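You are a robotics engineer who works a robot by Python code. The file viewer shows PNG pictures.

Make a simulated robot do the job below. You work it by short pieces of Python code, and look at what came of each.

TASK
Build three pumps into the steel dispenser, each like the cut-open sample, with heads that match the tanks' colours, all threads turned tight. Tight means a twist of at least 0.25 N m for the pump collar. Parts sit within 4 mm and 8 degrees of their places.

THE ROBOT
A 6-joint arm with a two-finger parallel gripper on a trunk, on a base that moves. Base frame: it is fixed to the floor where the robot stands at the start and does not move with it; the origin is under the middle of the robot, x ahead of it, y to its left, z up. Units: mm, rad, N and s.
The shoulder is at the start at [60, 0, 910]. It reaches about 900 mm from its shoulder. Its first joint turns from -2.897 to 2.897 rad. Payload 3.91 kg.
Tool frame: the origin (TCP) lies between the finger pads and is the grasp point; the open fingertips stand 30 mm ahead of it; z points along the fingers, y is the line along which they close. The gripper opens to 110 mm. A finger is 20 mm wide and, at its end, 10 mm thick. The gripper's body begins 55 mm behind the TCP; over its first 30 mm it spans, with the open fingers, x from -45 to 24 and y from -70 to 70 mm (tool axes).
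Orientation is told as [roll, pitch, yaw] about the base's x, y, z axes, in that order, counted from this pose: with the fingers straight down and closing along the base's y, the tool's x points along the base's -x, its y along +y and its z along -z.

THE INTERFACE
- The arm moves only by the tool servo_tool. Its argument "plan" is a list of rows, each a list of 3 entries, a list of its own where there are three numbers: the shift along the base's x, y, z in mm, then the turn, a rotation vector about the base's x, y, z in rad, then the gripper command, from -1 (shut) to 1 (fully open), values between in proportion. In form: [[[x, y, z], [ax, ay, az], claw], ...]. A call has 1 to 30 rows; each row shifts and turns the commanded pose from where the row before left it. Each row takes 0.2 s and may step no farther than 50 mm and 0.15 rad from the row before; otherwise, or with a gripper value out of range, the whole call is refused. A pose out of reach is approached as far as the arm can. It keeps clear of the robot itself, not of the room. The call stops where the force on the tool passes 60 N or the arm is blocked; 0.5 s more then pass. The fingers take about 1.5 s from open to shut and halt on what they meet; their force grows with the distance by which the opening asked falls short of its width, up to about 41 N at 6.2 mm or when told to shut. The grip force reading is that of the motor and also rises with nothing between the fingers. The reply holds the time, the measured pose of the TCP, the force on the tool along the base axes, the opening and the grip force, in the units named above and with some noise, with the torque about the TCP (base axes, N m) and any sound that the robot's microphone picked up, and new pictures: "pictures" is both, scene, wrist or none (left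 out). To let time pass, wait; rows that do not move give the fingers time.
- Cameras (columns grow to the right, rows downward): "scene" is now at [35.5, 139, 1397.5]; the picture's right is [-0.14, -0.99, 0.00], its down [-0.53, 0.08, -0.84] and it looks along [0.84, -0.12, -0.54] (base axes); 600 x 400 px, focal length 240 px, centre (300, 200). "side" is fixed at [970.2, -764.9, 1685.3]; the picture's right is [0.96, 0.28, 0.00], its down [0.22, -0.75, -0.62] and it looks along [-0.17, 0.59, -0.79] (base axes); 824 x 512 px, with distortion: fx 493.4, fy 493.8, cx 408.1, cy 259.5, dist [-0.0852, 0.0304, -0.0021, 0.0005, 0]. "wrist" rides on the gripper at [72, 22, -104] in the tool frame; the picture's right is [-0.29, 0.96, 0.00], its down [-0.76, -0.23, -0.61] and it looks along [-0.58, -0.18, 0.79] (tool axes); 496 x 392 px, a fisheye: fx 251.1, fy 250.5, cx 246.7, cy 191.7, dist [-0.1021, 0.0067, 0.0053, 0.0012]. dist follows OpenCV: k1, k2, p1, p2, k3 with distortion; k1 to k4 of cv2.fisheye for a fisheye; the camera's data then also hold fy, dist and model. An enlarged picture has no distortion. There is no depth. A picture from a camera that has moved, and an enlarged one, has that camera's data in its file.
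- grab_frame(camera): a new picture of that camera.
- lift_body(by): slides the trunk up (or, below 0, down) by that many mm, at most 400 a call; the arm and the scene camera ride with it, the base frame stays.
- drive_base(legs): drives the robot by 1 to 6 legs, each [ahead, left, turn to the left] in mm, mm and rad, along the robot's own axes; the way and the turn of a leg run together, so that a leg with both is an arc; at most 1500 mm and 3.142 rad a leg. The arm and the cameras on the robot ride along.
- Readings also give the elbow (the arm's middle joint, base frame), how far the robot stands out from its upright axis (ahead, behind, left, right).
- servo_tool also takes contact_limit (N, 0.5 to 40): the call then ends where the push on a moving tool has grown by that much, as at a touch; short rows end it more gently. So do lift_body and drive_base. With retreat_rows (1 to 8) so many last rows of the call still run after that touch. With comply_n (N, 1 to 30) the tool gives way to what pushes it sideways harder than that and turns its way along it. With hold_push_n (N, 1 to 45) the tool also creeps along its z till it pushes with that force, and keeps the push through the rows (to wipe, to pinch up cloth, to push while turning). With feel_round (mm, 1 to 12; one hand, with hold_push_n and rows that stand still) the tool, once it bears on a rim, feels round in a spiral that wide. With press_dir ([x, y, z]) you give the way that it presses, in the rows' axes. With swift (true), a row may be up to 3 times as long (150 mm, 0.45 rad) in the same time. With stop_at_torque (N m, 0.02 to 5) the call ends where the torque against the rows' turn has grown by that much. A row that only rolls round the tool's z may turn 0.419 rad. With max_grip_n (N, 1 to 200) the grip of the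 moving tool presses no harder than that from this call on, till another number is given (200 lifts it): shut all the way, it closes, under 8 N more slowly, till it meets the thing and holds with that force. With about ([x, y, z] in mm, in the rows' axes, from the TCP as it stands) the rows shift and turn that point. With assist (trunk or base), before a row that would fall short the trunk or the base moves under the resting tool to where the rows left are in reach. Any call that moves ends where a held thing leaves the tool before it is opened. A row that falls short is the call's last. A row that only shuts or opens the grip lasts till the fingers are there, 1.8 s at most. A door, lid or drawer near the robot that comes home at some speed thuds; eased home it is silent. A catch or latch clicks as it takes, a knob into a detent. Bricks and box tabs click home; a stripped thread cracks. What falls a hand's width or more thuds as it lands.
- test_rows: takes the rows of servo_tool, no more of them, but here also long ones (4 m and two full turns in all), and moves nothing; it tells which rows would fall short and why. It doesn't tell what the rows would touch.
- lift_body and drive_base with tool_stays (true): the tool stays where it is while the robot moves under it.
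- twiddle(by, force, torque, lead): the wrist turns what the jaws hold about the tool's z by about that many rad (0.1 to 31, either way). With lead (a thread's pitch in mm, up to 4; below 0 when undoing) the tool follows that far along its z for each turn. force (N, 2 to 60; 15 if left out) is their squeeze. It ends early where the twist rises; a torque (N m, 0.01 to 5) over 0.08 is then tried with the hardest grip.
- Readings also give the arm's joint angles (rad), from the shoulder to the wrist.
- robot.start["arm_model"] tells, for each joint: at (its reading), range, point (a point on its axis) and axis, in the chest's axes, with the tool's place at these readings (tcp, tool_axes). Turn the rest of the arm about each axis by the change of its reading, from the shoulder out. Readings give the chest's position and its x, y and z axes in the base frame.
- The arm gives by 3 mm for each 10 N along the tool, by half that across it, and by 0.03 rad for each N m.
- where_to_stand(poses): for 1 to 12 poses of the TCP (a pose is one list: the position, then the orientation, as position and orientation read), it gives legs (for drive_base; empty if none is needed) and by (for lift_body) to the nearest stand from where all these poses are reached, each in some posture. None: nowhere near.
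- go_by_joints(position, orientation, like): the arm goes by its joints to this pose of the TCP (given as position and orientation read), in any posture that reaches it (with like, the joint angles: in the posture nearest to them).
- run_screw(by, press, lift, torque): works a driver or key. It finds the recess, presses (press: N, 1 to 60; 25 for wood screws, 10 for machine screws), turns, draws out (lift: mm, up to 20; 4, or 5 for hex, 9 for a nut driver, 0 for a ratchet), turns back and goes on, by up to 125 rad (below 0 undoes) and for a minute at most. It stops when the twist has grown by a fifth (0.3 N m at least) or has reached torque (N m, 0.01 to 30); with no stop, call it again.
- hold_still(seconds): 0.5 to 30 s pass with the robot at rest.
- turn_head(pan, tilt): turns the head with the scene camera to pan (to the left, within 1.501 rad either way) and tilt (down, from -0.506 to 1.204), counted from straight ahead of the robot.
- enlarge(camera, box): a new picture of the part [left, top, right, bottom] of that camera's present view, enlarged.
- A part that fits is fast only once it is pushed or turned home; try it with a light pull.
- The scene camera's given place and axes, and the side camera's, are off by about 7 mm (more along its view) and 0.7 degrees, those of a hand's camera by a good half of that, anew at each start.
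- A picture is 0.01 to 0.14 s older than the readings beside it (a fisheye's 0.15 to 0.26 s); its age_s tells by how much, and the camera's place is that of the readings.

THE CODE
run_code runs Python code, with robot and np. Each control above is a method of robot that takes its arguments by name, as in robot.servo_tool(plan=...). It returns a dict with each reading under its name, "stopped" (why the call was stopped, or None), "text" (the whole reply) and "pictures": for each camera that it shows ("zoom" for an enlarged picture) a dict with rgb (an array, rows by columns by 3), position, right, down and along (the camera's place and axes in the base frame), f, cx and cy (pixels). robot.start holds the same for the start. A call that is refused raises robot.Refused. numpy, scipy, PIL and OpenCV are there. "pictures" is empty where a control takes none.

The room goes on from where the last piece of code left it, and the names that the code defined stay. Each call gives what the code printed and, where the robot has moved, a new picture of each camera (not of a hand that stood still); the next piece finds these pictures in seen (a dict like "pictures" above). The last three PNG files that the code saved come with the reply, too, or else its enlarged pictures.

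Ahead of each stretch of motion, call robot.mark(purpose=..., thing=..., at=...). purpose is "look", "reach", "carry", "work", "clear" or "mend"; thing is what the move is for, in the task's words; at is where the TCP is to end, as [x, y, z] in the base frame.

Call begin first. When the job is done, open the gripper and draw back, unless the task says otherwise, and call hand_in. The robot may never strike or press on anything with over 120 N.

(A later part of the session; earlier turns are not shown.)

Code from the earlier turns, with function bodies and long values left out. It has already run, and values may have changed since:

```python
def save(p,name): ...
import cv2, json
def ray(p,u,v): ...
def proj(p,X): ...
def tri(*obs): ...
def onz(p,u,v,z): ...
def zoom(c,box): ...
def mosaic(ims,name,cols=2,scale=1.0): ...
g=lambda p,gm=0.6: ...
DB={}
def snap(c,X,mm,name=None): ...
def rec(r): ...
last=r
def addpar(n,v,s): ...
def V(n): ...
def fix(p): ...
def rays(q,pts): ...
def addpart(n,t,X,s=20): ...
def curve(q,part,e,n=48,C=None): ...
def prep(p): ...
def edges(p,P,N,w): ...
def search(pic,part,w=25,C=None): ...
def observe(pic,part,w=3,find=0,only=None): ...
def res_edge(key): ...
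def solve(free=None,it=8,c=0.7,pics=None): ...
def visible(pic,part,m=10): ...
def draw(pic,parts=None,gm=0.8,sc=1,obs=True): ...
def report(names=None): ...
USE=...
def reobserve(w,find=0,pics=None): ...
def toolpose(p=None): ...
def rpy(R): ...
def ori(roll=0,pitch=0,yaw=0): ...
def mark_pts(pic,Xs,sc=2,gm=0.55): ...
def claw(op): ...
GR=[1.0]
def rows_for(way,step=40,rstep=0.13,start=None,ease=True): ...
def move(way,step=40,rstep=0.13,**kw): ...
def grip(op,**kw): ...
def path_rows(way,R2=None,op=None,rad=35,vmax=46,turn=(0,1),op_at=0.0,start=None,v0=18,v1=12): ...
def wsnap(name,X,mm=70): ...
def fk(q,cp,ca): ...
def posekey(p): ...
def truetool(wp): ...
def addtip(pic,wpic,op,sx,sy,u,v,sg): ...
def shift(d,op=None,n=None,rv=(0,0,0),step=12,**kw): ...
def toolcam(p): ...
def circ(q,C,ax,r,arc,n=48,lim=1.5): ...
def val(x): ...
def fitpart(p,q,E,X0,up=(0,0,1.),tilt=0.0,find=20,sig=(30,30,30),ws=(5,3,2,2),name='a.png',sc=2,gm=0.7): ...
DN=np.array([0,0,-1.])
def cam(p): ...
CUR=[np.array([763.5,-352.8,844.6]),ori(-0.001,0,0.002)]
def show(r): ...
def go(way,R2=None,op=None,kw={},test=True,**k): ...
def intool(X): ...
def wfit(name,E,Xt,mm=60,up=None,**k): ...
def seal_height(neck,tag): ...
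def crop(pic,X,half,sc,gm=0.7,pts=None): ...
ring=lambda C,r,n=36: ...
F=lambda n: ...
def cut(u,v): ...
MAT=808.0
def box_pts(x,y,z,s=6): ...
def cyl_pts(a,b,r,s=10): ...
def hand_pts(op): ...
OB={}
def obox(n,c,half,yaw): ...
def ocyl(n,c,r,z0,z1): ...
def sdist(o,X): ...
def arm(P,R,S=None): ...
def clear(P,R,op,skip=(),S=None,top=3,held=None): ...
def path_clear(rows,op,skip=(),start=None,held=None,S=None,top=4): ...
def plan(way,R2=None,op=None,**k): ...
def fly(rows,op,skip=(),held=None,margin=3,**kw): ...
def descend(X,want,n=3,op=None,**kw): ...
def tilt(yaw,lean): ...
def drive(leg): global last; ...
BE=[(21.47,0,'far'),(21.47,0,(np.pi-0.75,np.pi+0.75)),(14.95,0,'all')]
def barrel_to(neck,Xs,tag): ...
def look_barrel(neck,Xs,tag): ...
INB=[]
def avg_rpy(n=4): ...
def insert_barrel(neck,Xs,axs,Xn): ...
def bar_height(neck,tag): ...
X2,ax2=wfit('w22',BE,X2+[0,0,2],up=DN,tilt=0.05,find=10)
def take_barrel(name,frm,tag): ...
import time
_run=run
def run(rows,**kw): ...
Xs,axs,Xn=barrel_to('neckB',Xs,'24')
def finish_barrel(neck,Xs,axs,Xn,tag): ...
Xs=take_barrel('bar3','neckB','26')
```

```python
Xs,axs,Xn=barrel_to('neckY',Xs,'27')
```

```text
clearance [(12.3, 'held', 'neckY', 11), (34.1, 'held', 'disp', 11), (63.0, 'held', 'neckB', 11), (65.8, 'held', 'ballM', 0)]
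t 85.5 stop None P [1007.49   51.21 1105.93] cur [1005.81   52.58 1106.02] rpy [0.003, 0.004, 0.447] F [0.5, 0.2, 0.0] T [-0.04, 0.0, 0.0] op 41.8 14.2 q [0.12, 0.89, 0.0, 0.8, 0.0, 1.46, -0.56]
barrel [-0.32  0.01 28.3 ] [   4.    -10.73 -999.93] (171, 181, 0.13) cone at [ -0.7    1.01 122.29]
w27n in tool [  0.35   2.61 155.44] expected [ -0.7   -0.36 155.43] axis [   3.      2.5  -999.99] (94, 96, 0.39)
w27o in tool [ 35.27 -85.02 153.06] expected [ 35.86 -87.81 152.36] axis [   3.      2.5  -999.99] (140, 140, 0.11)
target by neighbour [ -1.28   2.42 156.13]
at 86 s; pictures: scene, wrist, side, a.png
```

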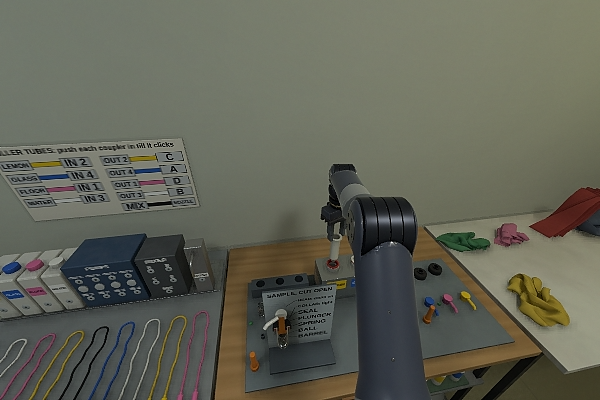

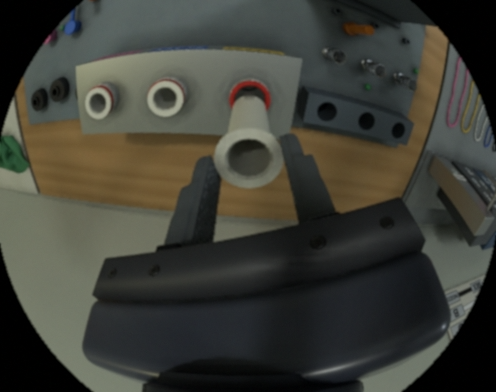

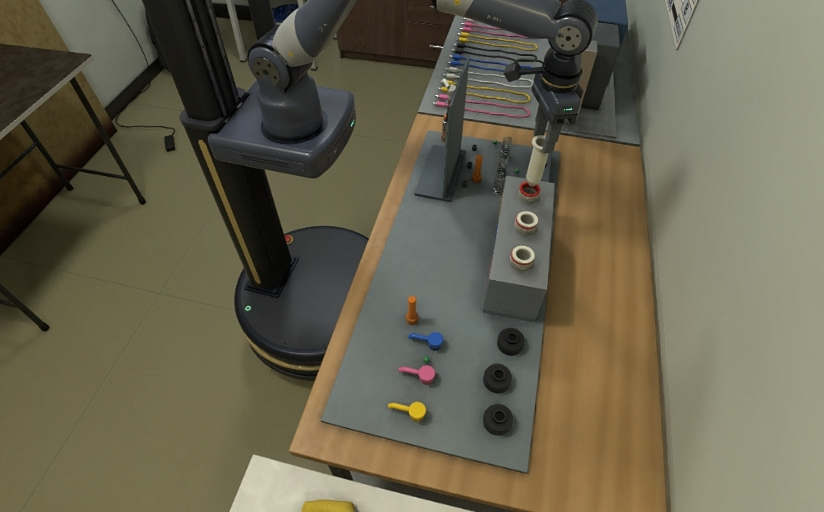

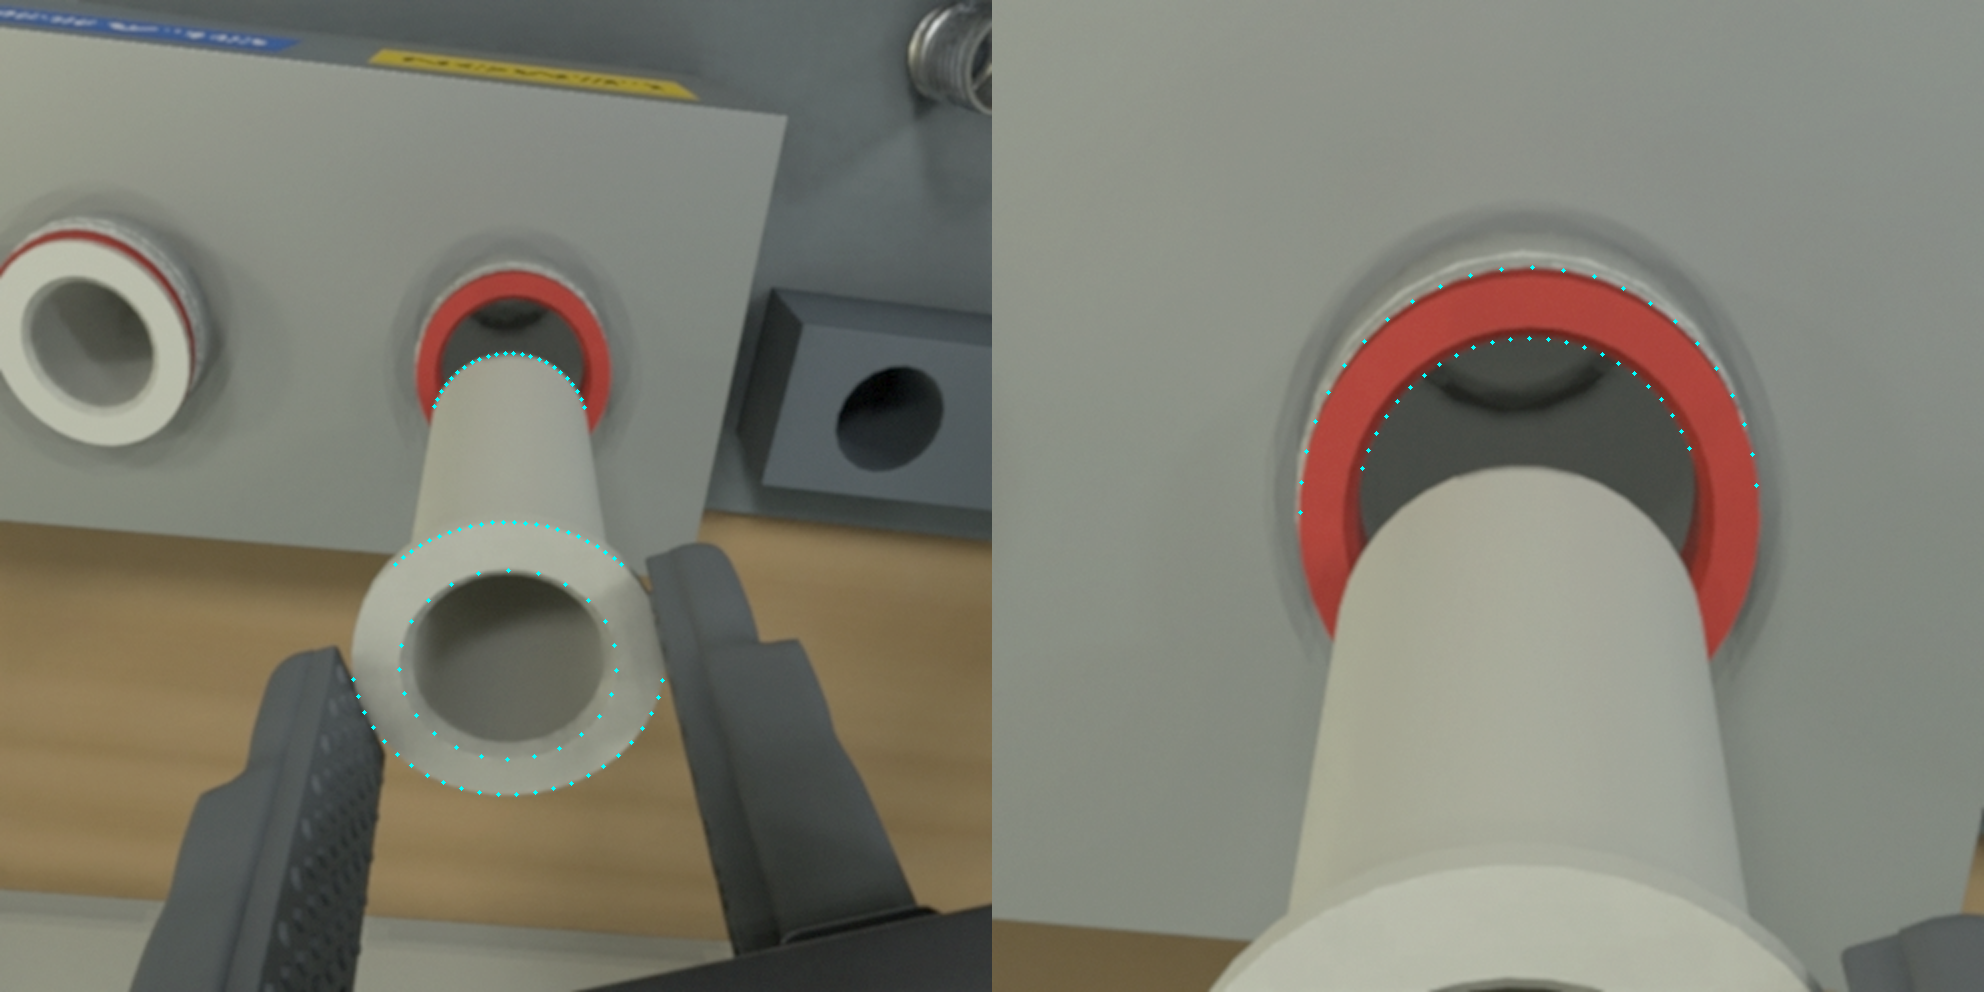

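```python
for n,mm in [('spr1',60),('spr2',60),('plM',60)]: wsnap('w27_'+n,V(n)-[0,0,25],mm)
Xn=np.array([0.1,2.3,155.6])
finish_barrel('neckY',Xs,axs,Xn,'28')
mosaic([g(DB['w27_'+n],.7) for n in ['spr1','spr2','plM']],'a.png',cols=3)
```

```text
t 90.9 stop None P [1005.27   55.19  983.8 ] cur [1005.83   52.53  982.58] rpy [0.0, 0.001, 0.45] F [3.2, -5.1, 2.6] T [-0.13, -0.07, 0.02] op 41.8 14.1 q [0.11, 1.01, 0.0, 0.96, -0.0, 1.17, -0.55]
t 92.2 stop None P [1005.59   54.88  984.07] cur [1005.83   52.53  982.58] rpy [-0.004, 0.005, 0.449] F [0.5, -0.1, 0.1] T [-0.03, 0.0, -0.03] op 55.9 0.0 q [0.11, 1.01, 0.0, 0.96, -0.0, 1.17, -0.55]
   >> mean force: [0.12, -0.85, 0.03]
w28 in tool [-0.24 -0.93 30.11] expected [-0.32  0.01 30.3 ] axis [   5.13   -2.7  -999.98] (138, 138, 0.11)
side [-0.8   0.    8.31] (96, 96, 0.06)
at 92 s; pictures: scene, wrist, side, b.png, a.png
```

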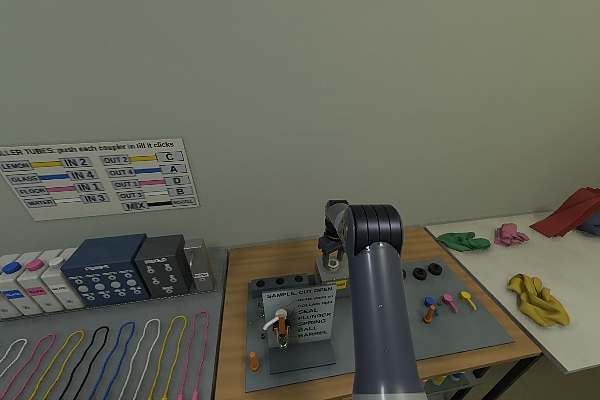

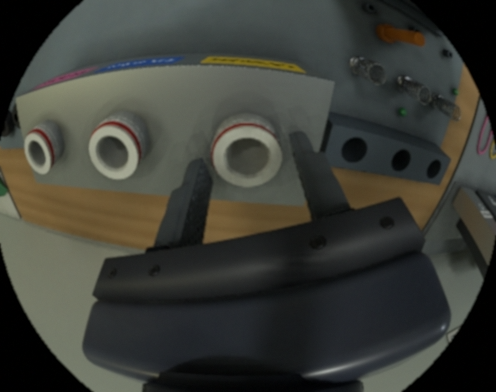

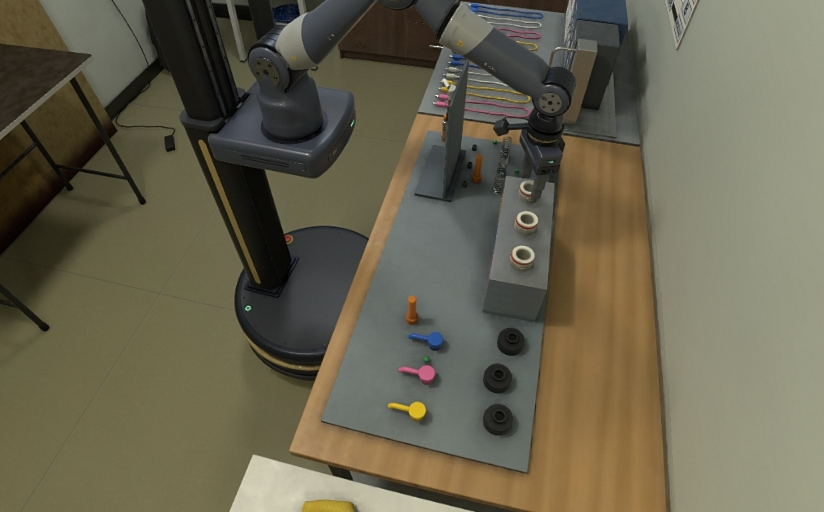

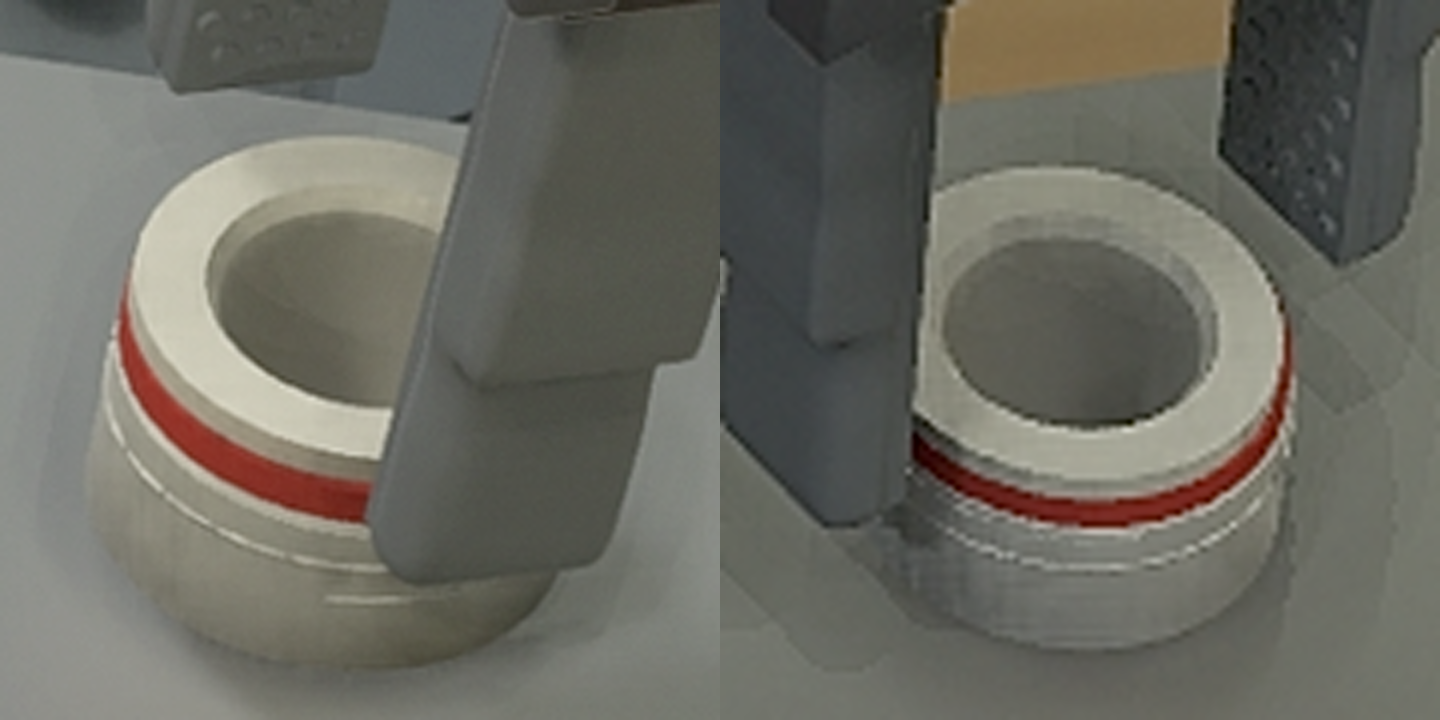

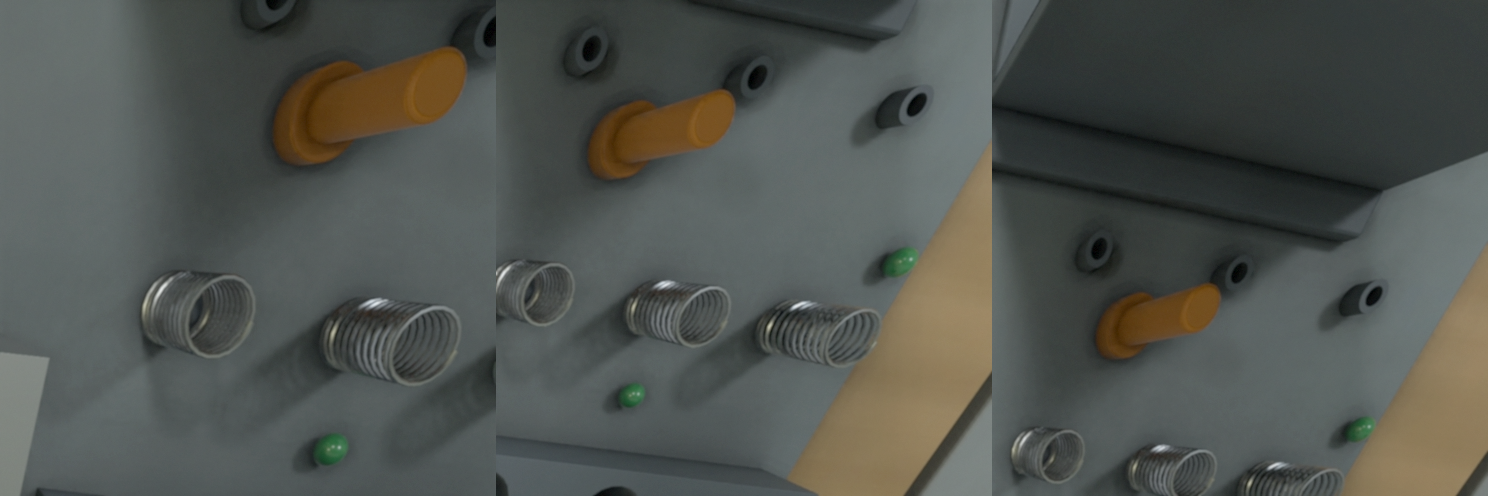

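```python
solve(it=4); report(['cam_wrist','ballM','ballL','ballR','ball_R','neckY','neckB','neckP'])
CUR[0]=V('neckY')+[-0.6,0.5,7.4]-CUR[1]@np.array([-0.24,-0.93,30.11]); print(CUR[0])
for n in ['ballL','ballM','ballR']: ocyl(n,V(n),6,MAT,821)
ZERO=lambda n:[[[0,0,0],[0,0,0],GR[0]]]*n
def settle(rows,n=2): return rows+[[[0,0,0],[0,0,0],rows[-1][2]]]*n
BALL=[('ball_R',0,'sphere')]
def ball_fit(tag,Xt,zsig=0.05,find=25): return wfit('w'+tag,BALL,Xt,mm=25,find=find,sig=(30,30,zsig))[0]
B=V('ballM').copy(); R=ori(yaw=0.03); G=B-R@[0,0,26.5]
robot.mark(purpose='reach',thing='ball',at=G.tolist())
rows=plan([CUR[0]+[0,0,25],[G[0],G[1],990],G+[0,0,22]],R,op=24,op_at=0.1,rad=50,turn=(0.05,0.7))
fly(settle(rows),30,skip=['neckY'])
X=ball_fit('29',intool(B),zsig=30); X=ball_fit('29',intool(B)); mosaic([fitpart.im],'a.png',cols=1)
```

```text
cam_wrist [-1.26 -1.68 -2.   -3.59 -1.94  3.72] +- [0.22 0.29 0.5  1.36 1.27 1.04]
ballM [969.65 259.58 815.2 ] +- [0.61 0.61 0.75]
ballL [893.42 363.44 814.76] +- [0.69 0.66 0.75]
ballR [ 880.61 -335.03  814.65] +- [0.42 0.38 0.59]
ball_R [6.19] +- [0.02]
neckY [1006.01   52.78  945.97] +- [0.45 0.41 0.59]
neckB [1010.95  -41.89  945.96] +- [0.41 0.37 0.57]
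neckP [1015.91 -136.64  945.99] +- [0.39 0.35 0.56]
[1004.9    53.98  983.48]
clearance [(14.5, 'finger', 'ballM', 9), (17.0, 'finger', 'rack', 9), (18.6, 'finger', 'spr2', 9), (34.4, 'finger', 'disp', 0)]
t 94.9 stop None P [970.01 260.4  862.57] cur [969.65 259.58 863.7 ] rpy [0.0, -0.002, 0.031] F [-0.4, -0.8, 0.2] T [-0.01, 0.0, -0.03] op 23.9 0.1 q [-0.24, 1.17, 0.0, 1.07, 0.0, 0.9, 0.22]
   >> mean force: [0.02, 0.01, -0.05]
w29 in tool [ 2.02  1.32 42.73] expected [-0.  -0.  48.5] axis [    0.     0. -1000.] (35, 46, 0.38)
w29 in tool [-0.67  0.87 48.5 ] expected [-0.  -0.  48.5] axis [    0.     0. -1000.] (28, 40, 0.65)
at 95 s; pictures: scene, wrist, side, a.png
```

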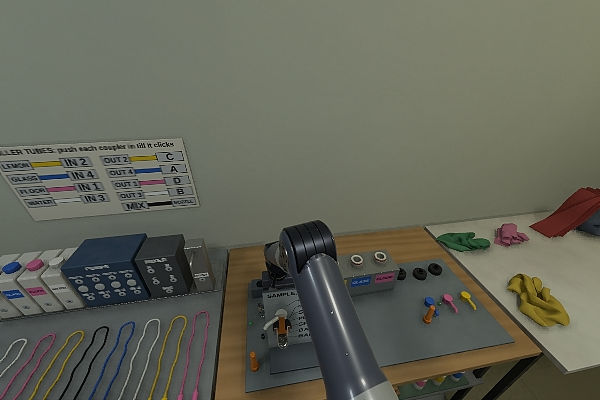

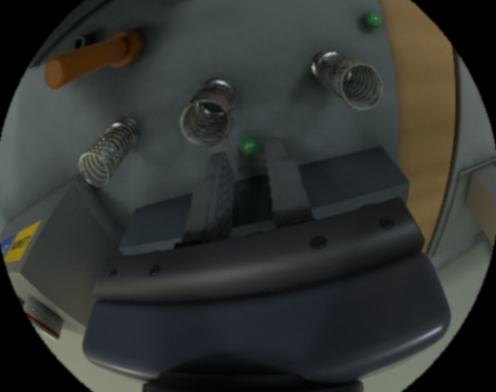

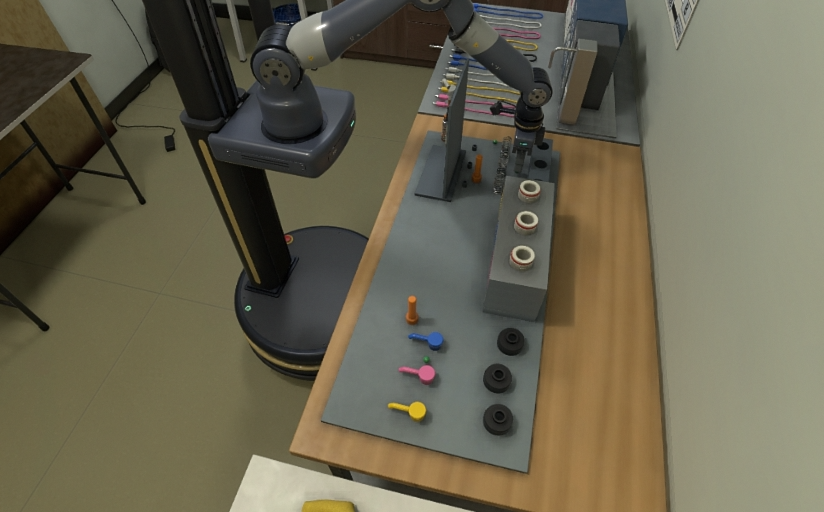

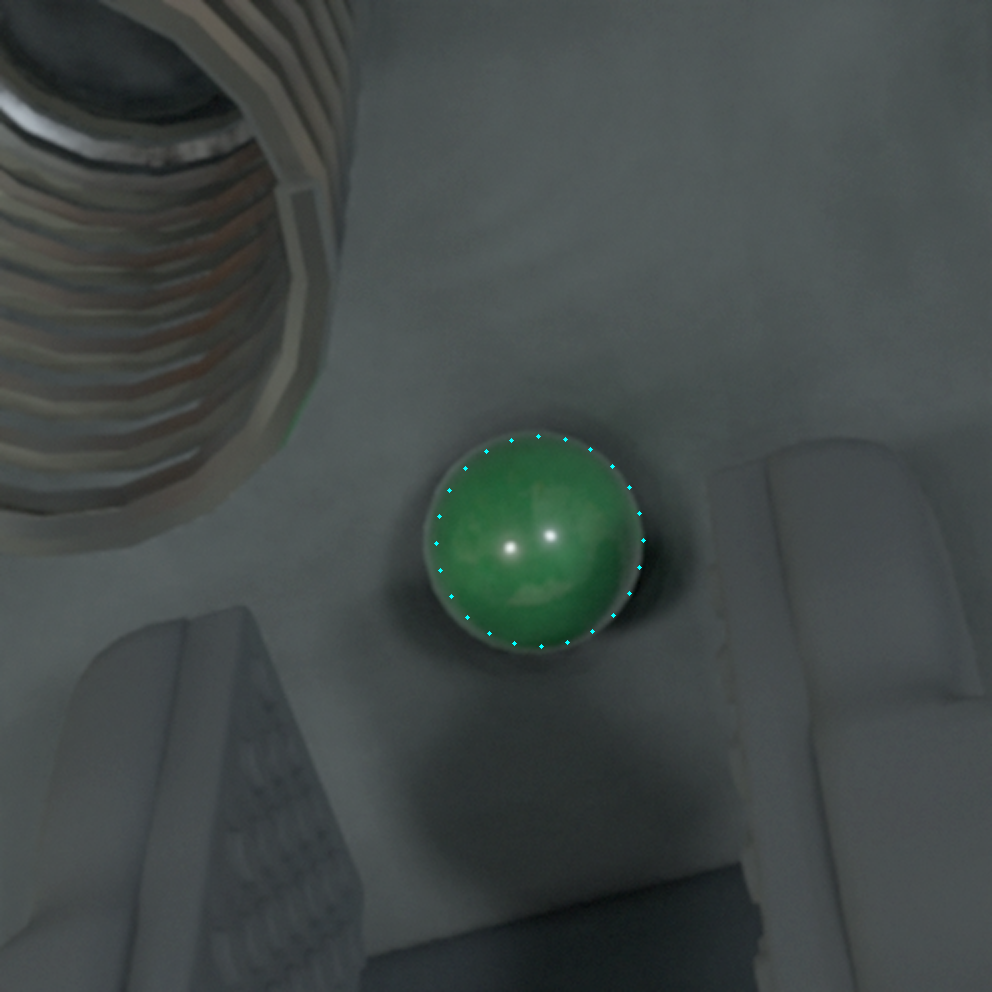

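```python
BALL=[(6.5,0,'sphere')]
X=ball_fit('29',X,find=6); 
for n in ['spr1','spr2','spr3']: wsnap('w29_'+n,V(n),45)
CUR[0]=B-CUR[1]@X
descend(X,[0,0,26.5]); grip(0,max_grip_n=9)
Xs=ball_fit('30',[0,0,26.5],zsig=1); i1=fitpart.im; OB.pop('ballM')
assert 10<last['opening']<14
def ball_over(neck,Xs,way,R2=None,turn=(0.2,0.8),rad=50):
    R2=CUR[1] if R2 is None else R2
    N=V(neck)+[0,0,7.4]; H=N+[0,0,9.5]-R2@Xs
    robot.mark(purpose='carry',thing='ball',at=H.tolist())
    fly(settle(plan(way+[H+[0,0,28],H],R2,rad=rad,turn=turn),1),13,margin=1.5)
    Xn,_=wfit('wb',[(21.47,0,(np.pi-0.9,np.pi+0.9)),(14.95,0,'all')],intool(N),find=15,sig=(30,30,0.1)); return Xn
Xn=ball_over('neckP',Xs,[np.r_[CUR[0][:2],1020]])
mosaic([i1,fitpart.im],'a.png')
```

```text
w29 in tool [-0.53  0.48 48.49] expected [-0.67  0.87 48.5 ] axis [    0.     0. -1000.] (38, 48, 0.57)
t 95.9 stop None P [968.46 260.31 839.42] cur [969.65 259.58 841.7 ] rpy [-0.0, -0.003, 0.031] F [0.6, -0.8, 1.0] T [0.0, 0.0, -0.01] op 23.9 0.0 q [-0.25, 1.21, 0.0, 1.06, 0.0, 0.86, 0.22]
t 97.0 stop None P [969.81 261.05 839.84] cur [969.65 259.58 841.7 ] rpy [-0.003, 0.003, 0.031] F [-0.1, -0.4, 0.4] T [-0.02, 0.05, 0.0] op 11.4 10.7 q [-0.25, 1.21, 0.0, 1.06, -0.0, 0.87, 0.22]
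   >> mean force: [-0.12, -0.23, 0.16]
w30 in tool [-0.98 -0.03 24.9 ] expected [ 0.   0.  26.5] axis [    0.     0. -1000.] (30, 31, 0.23)
clearance [(2.7, 'finger', 'neckP', 14), (17.1, 'finger', 'rack', 0), (17.6, 'finger', 'spr2', 0), (27.9, 'finger', 'disp', 14)]
t 100.4 stop None P [1014.15 -137.19  987.95] cur [1014.93 -136.64  987.8 ] rpy [-0.003, 0.002, 0.029] F [0.4, -0.6, -1.2] T [0.01, 0.0, -0.01] op 11.4 10.5 q [0.41, 1.18, 0.0, 0.6, -0.0, 1.36, -0.44]
wb in tool [ 1.48  1.92 34.4 ] expected [-0.98 -0.03 34.4 ] axis [    0.    -0. -1000.] (43, 66, 0.63)
at 100 s; pictures: scene, wrist, side, a.png
```

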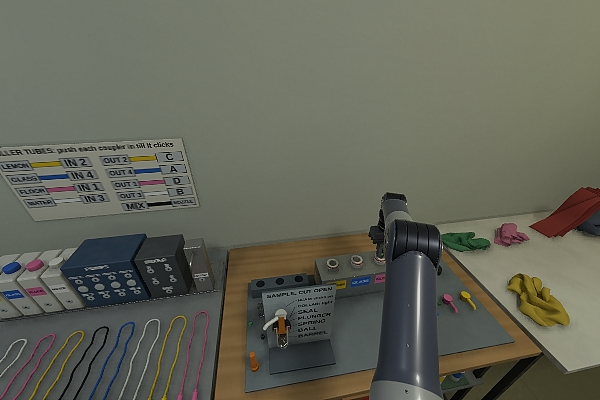

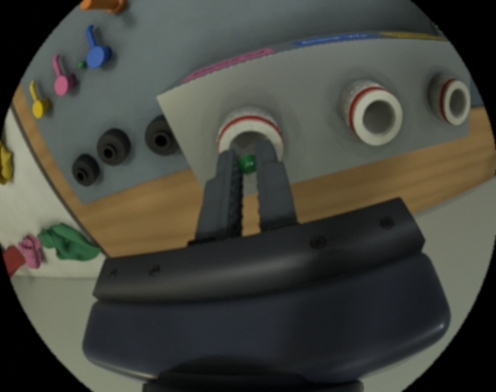

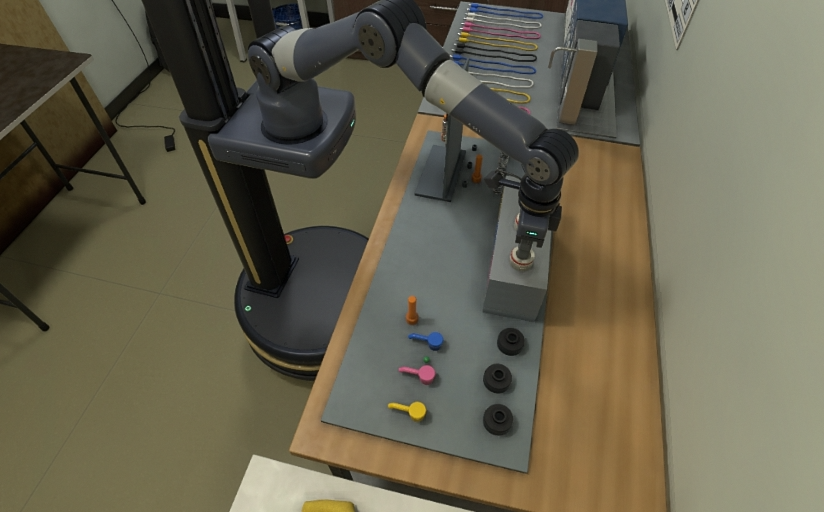

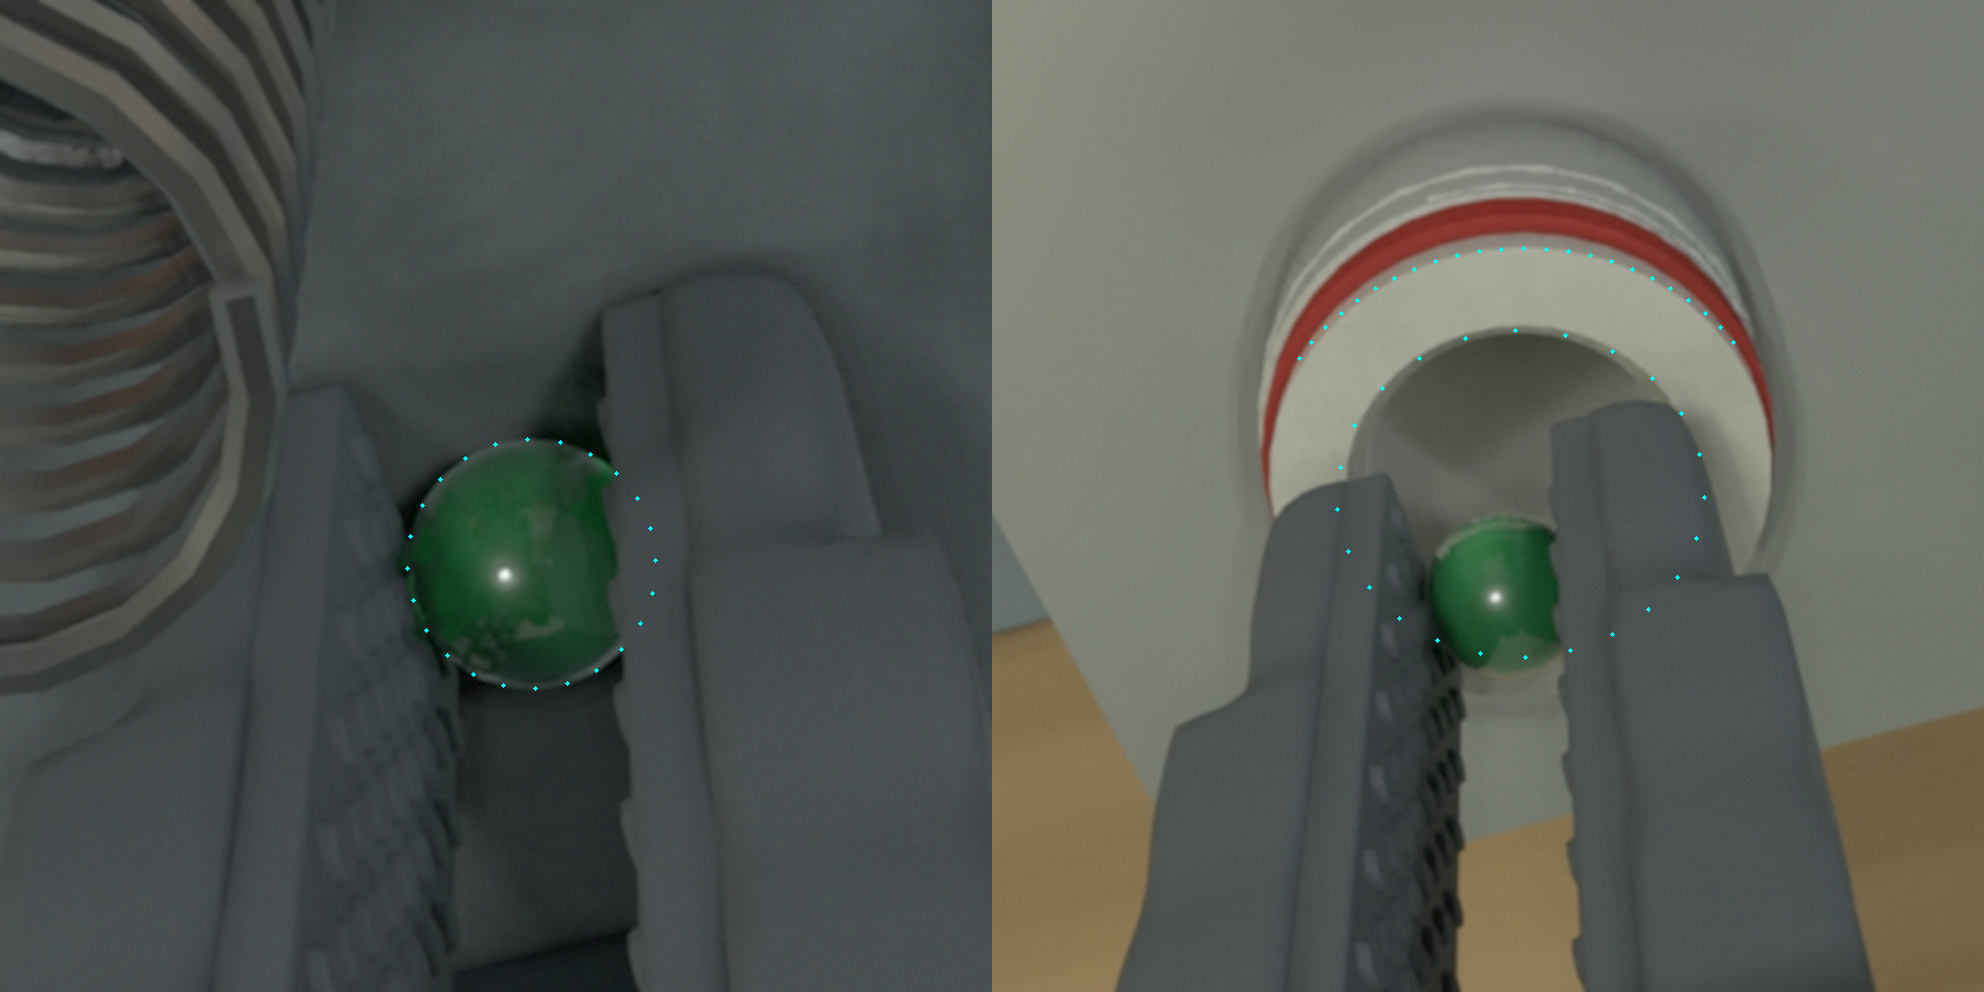

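```python
robot.mark(purpose='clear',thing='ball',at=CUR[0].tolist())
run([[[-0.8,1.0,-0.5],[0,0,0],-1],[[0,0,0],[0,0,0],claw(22)],[[0,0,0],[0,0,0],claw(22)]],max_grip_n=200)
P,R=toolpose(); wsnap('w31',V('neckP'),70)
SPR=[(11.75,-0.7,'all')]
ims=[]
for n in ['spr1','spr2','spr3']:
    for pic in ['w29_'+n,'s0_spring']:
        im=crop(pic,V(n),110 if pic[0]=='w' else 55,2 if pic[0]=='w' else 4,pts=ring(V(n),12.4,24)); ims.append(im)
mosaic(ims,'b.png',cols=2); mosaic([g(DB['w31'],.7)],'a.png',cols=1,scale=1.5)
```

```text
t 101.2 stop None P [1013.77 -133.76  988.11] cur [1014.13 -135.64  987.3 ] rpy [-0.001, 0.002, 0.03] F [0.4, 0.5, -0.6] T [-0.03, 0.03, -0.01] op 21.8 0.1 q [0.41, 1.18, 0.0, 0.61, -0.0, 1.35, -0.43]
   >> mean force: [0.45, 0.13, 0.33]
   >> heard: thud
at 101 s; pictures: scene, wrist, side, b.png, a.png
```

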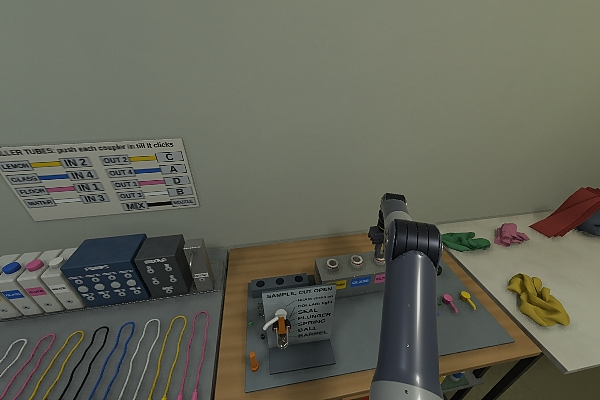

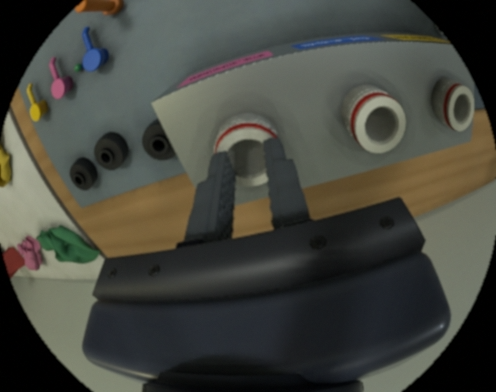

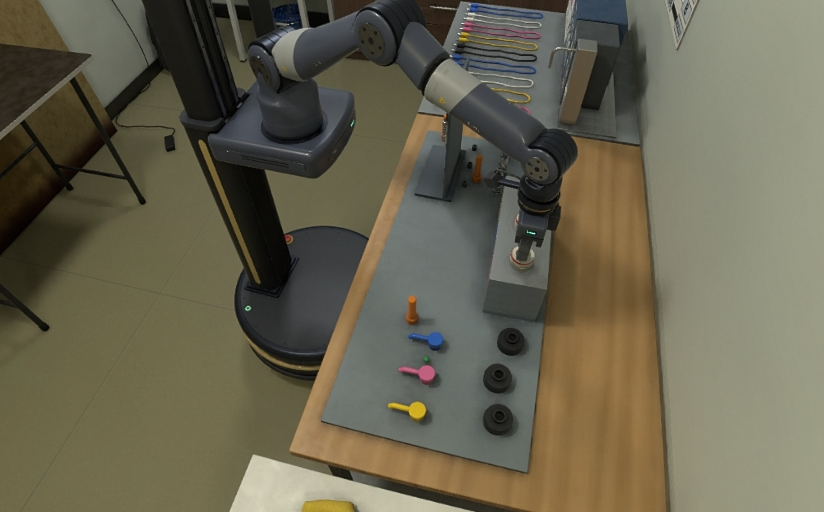

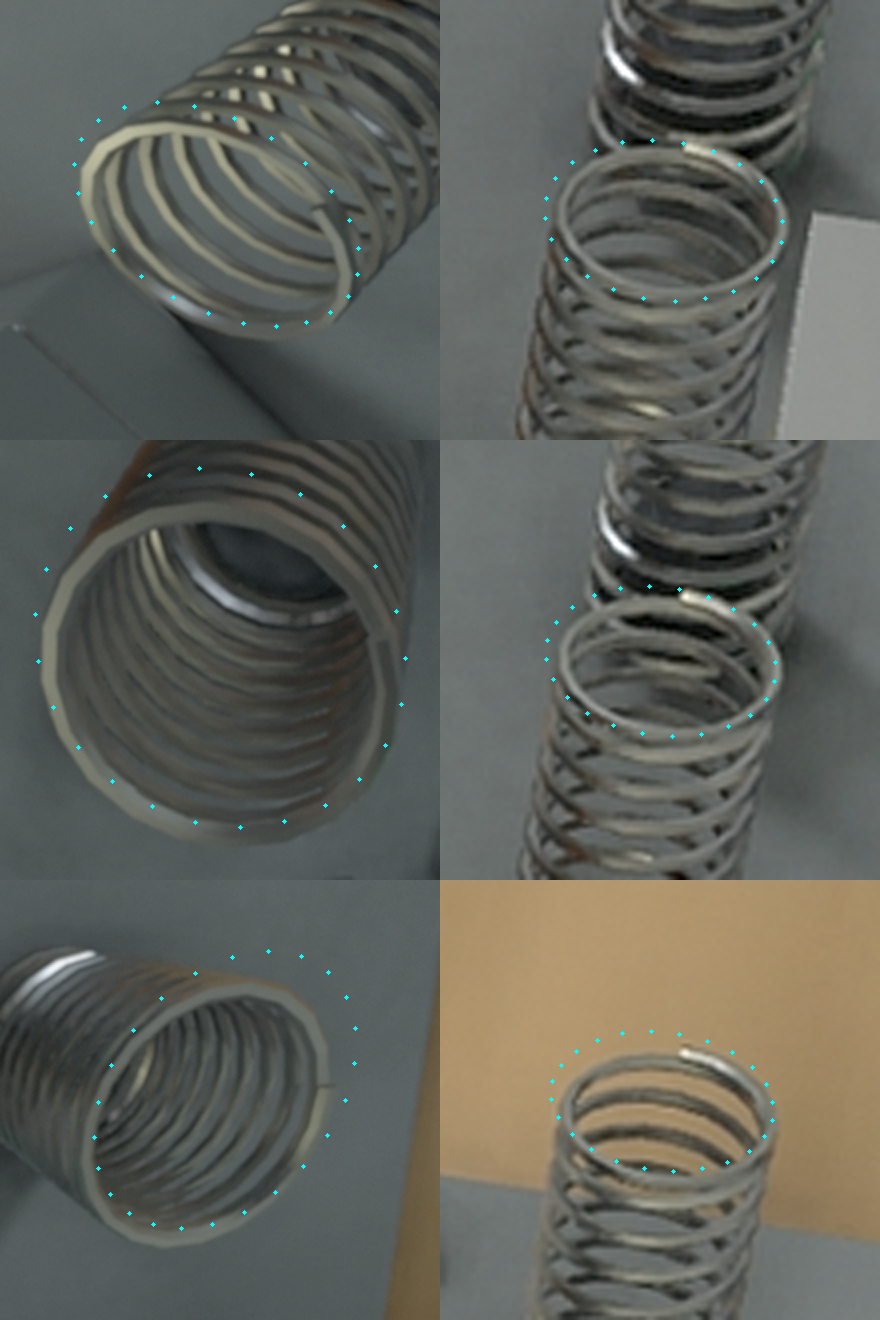

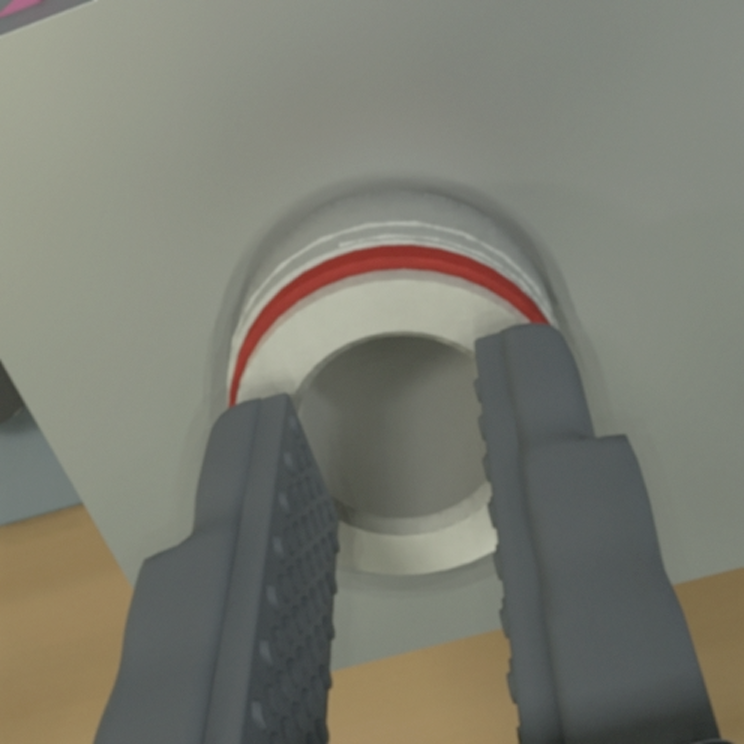

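```python
USE['w29']=['ballM']; V('ball_R')[:]=6.45; observe('w29','ballM',3,20); V('ball_R')[:]=6.19
solve(free=[posekey(DB['w29'])],it=4)
pr={}
for n,a,b in [('spr1',(1,9),(2.5,.75)),('spr2',(0,12),(2.5,1.5)),('spr3',(-9,11.5),(1.5,4.25))]:
    k=posekey(DB['w29']); keep=V(k).copy(); V(k)[:]=0; ua=proj(F('w29_'+n),V(n))[0]+a; V(k)[:]=keep
    ub=proj(F('s0_spring'),V(n))[0]+b; pr[n]=tri((F('w29_'+n),*ua),(F('s0_spring'),*ub)); print(n,pr[n])
for n in pr: V(n)[:]=np.r_[pr[n][0][:2],np.mean([v[0][2] for v in pr.values()])]; ocyl(n,V(n),12,MAT,862)
report(['spr1','spr2','spr3'])
B=V('spr3').copy(); R=ori(yaw=-0.3); G=B-R@[0,0,19]
robot.mark(purpose='reach',thing='spring',at=G.tolist())
rows=plan([CUR[0]+[0,0,25],[1000,110,1012],[G[0],G[1],985],G+[0,0,25]],R,op=36,rad=50,turn=(0.05,0.7))
fly(settle(rows),36,skip=['neckP'])
p=wsnap('w32',B-[0,0,20],60); q=toolcam(p); im=cv2.resize(g(p,.7),None,fx=2,fy=2,interpolation=cv2.INTER_CUBIC)
for dz in (0,-52):
    for a in proj(q,[intool(x) for x in ring(B+[0,0,dz],11.8,24)]): cv2.circle(im,(int(a[0]*2),int(a[1]*2)),2,(0,255,255),-1)
mosaic([im],'a.png',cols=1)
```

```text
spr1 (array([932.59, 174.75, 862.2 ]), [0.0, 0.0])
spr2 (array([929.95, 249.76, 862.05]), [0.1, 0.1])
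spr3 (array([927.41, 324.67, 862.11]), [0.1, 0.1])
spr1 [932.59 174.75 862.12] +- [20. 20. 20.]
spr2 [929.95 249.76 862.12] +- [20. 20. 20.]
spr3 [927.41 324.67 862.12] +- [20. 20. 20.]
clearance [(14.1, 'finger', 'spr3', 14), (25.8, 'finger', 'neckY', 6), (27.0, 'finger', 'neckB', 3), (35.6, 'finger', 'spr2', 14)]
t 105.7 stop None P [928.35 324.43 903.15] cur [927.41 324.67 906.12] rpy [-0.003, -0.003, -0.301] F [0.8, 0.1, -0.2] T [0.0, -0.03, 0.01] op 35.6 0.1 q [-0.38, 1.04, 0.0, 1.18, -0.0, 0.92, 0.69]
   >> mean force: [-0.19, 0.05, -0.03]
at 106 s; pictures: scene, wrist, side, a.png
```

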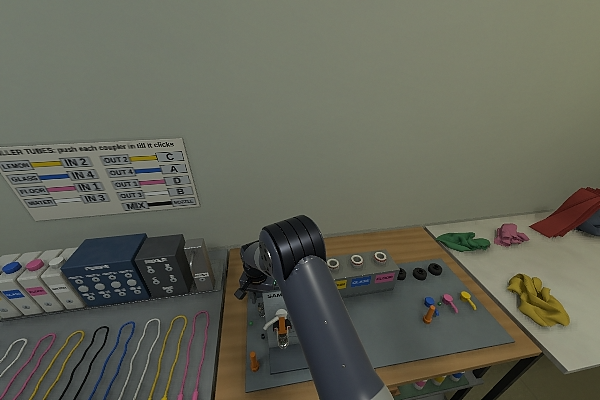

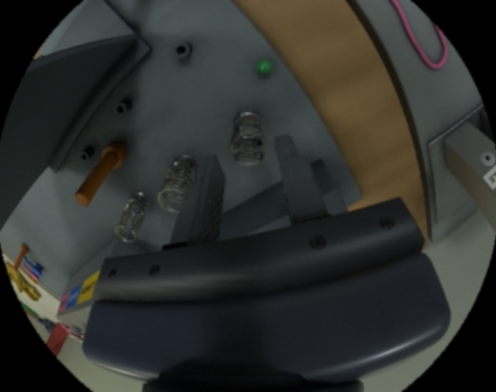

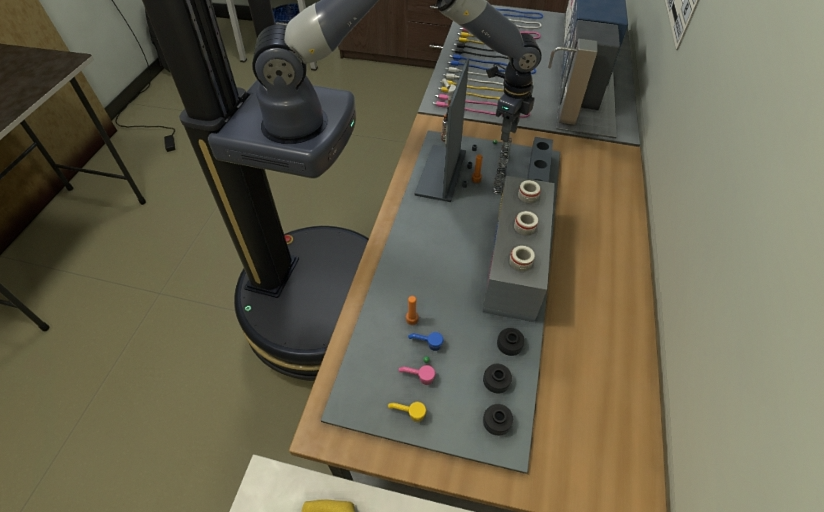

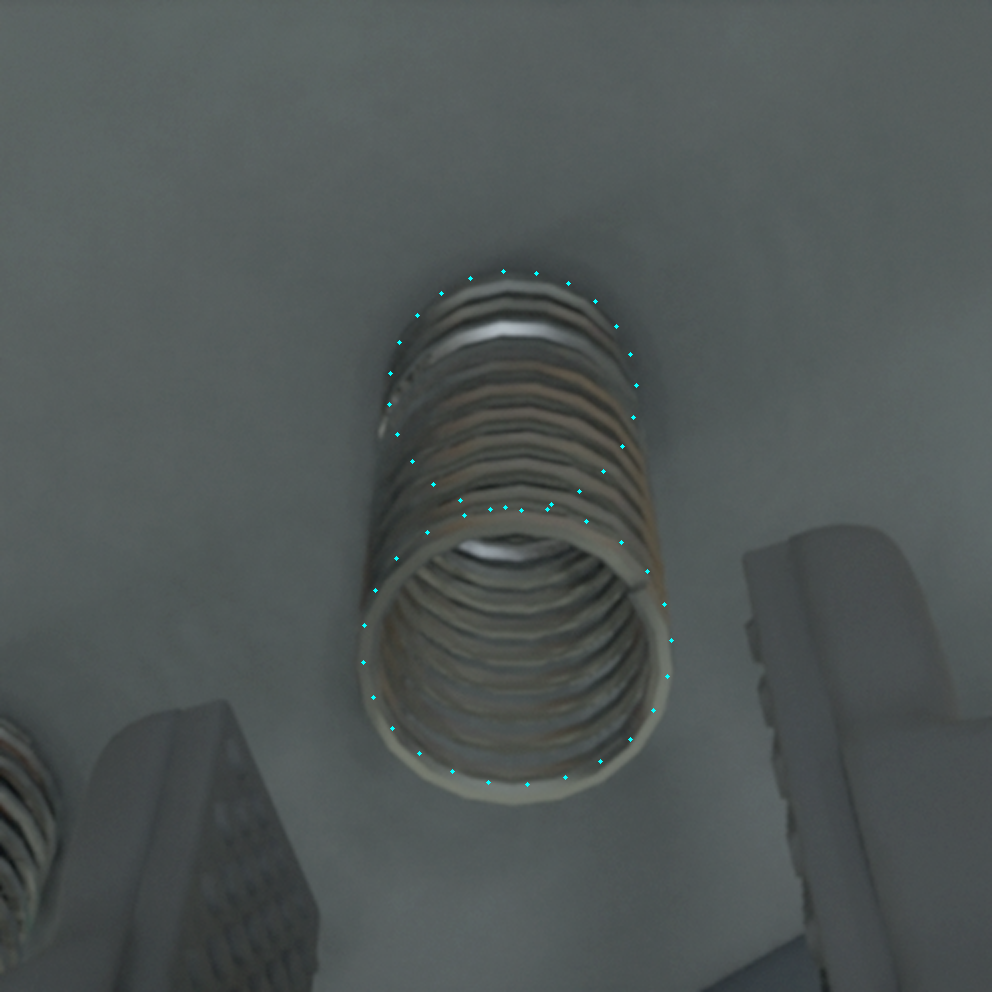

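```python
SPE=[(11.85,-0.6,(-1.4,1.4)),(11.85,-52.5,(np.pi-1.2,np.pi+1.2))]
def spring_fit(tag,Xt,tilt=0.0,zsig=0.05,find=10):
    P,R=toolpose(); p=wsnap('w'+tag,P+R@(np.array(Xt)+[0,0,20]),60)
    X,ax=fitpart(p,toolcam(p),SPE,Xt,up=CUR[1].T@[0,0,1.],tilt=tilt,find=find,sig=(30,30,zsig),ws=(4,3,2,2)); print('spring in tool',X,'expected',np.array(Xt),ax*1000,fitpart.q); return X,ax
CUR[0][2]-=2.0
X,_=spring_fit('32',intool(B)); i1=fitpart.im
assert np.linalg.norm(X-intool(B))<3
CUR[0]=B-CUR[1]@X
descend(X,[0,0,20]); grip(0,max_grip_n=9)
Xs,axs=spring_fit('33',[0,0,20],tilt=0.03); mosaic([i1,fitpart.im],'a.png'); OB.pop('spr3')
```

```text
spring in tool [-0.85 -0.42 42.01] expected [-0. -0. 42.] [    0.     0. -1000.] (57, 73, 0.49)
t 106.7 stop None P [926.74 325.04 883.01] cur [927.41 324.67 882.12] rpy [-0.002, -0.004, -0.3] F [0.2, 0.1, 0.4] T [-0.01, 0.01, -0.04] op 35.6 0.0 q [-0.38, 1.08, 0.0, 1.18, -0.0, 0.88, 0.69]
t 108.1 stop None P [926.53 324.15 881.93] cur [927.41 324.67 882.12] rpy [-0.003, 0.001, -0.298] F [0.3, -0.6, 0.2] T [-0.02, -0.01, 0.04] op 23.7 10.5 q [-0.38, 1.09, 0.0, 1.18, 0.0, 0.88, 0.68]
   >> mean force: [-0.09, -0.26, -0.06]
spring in tool [-0.34 -0.01 20.  ] expected [ 0  0 20] [  -3.66   11.32 -999.93] (66, 88, 0.37)
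at 108 s; pictures: scene, wrist, side, a.png
```

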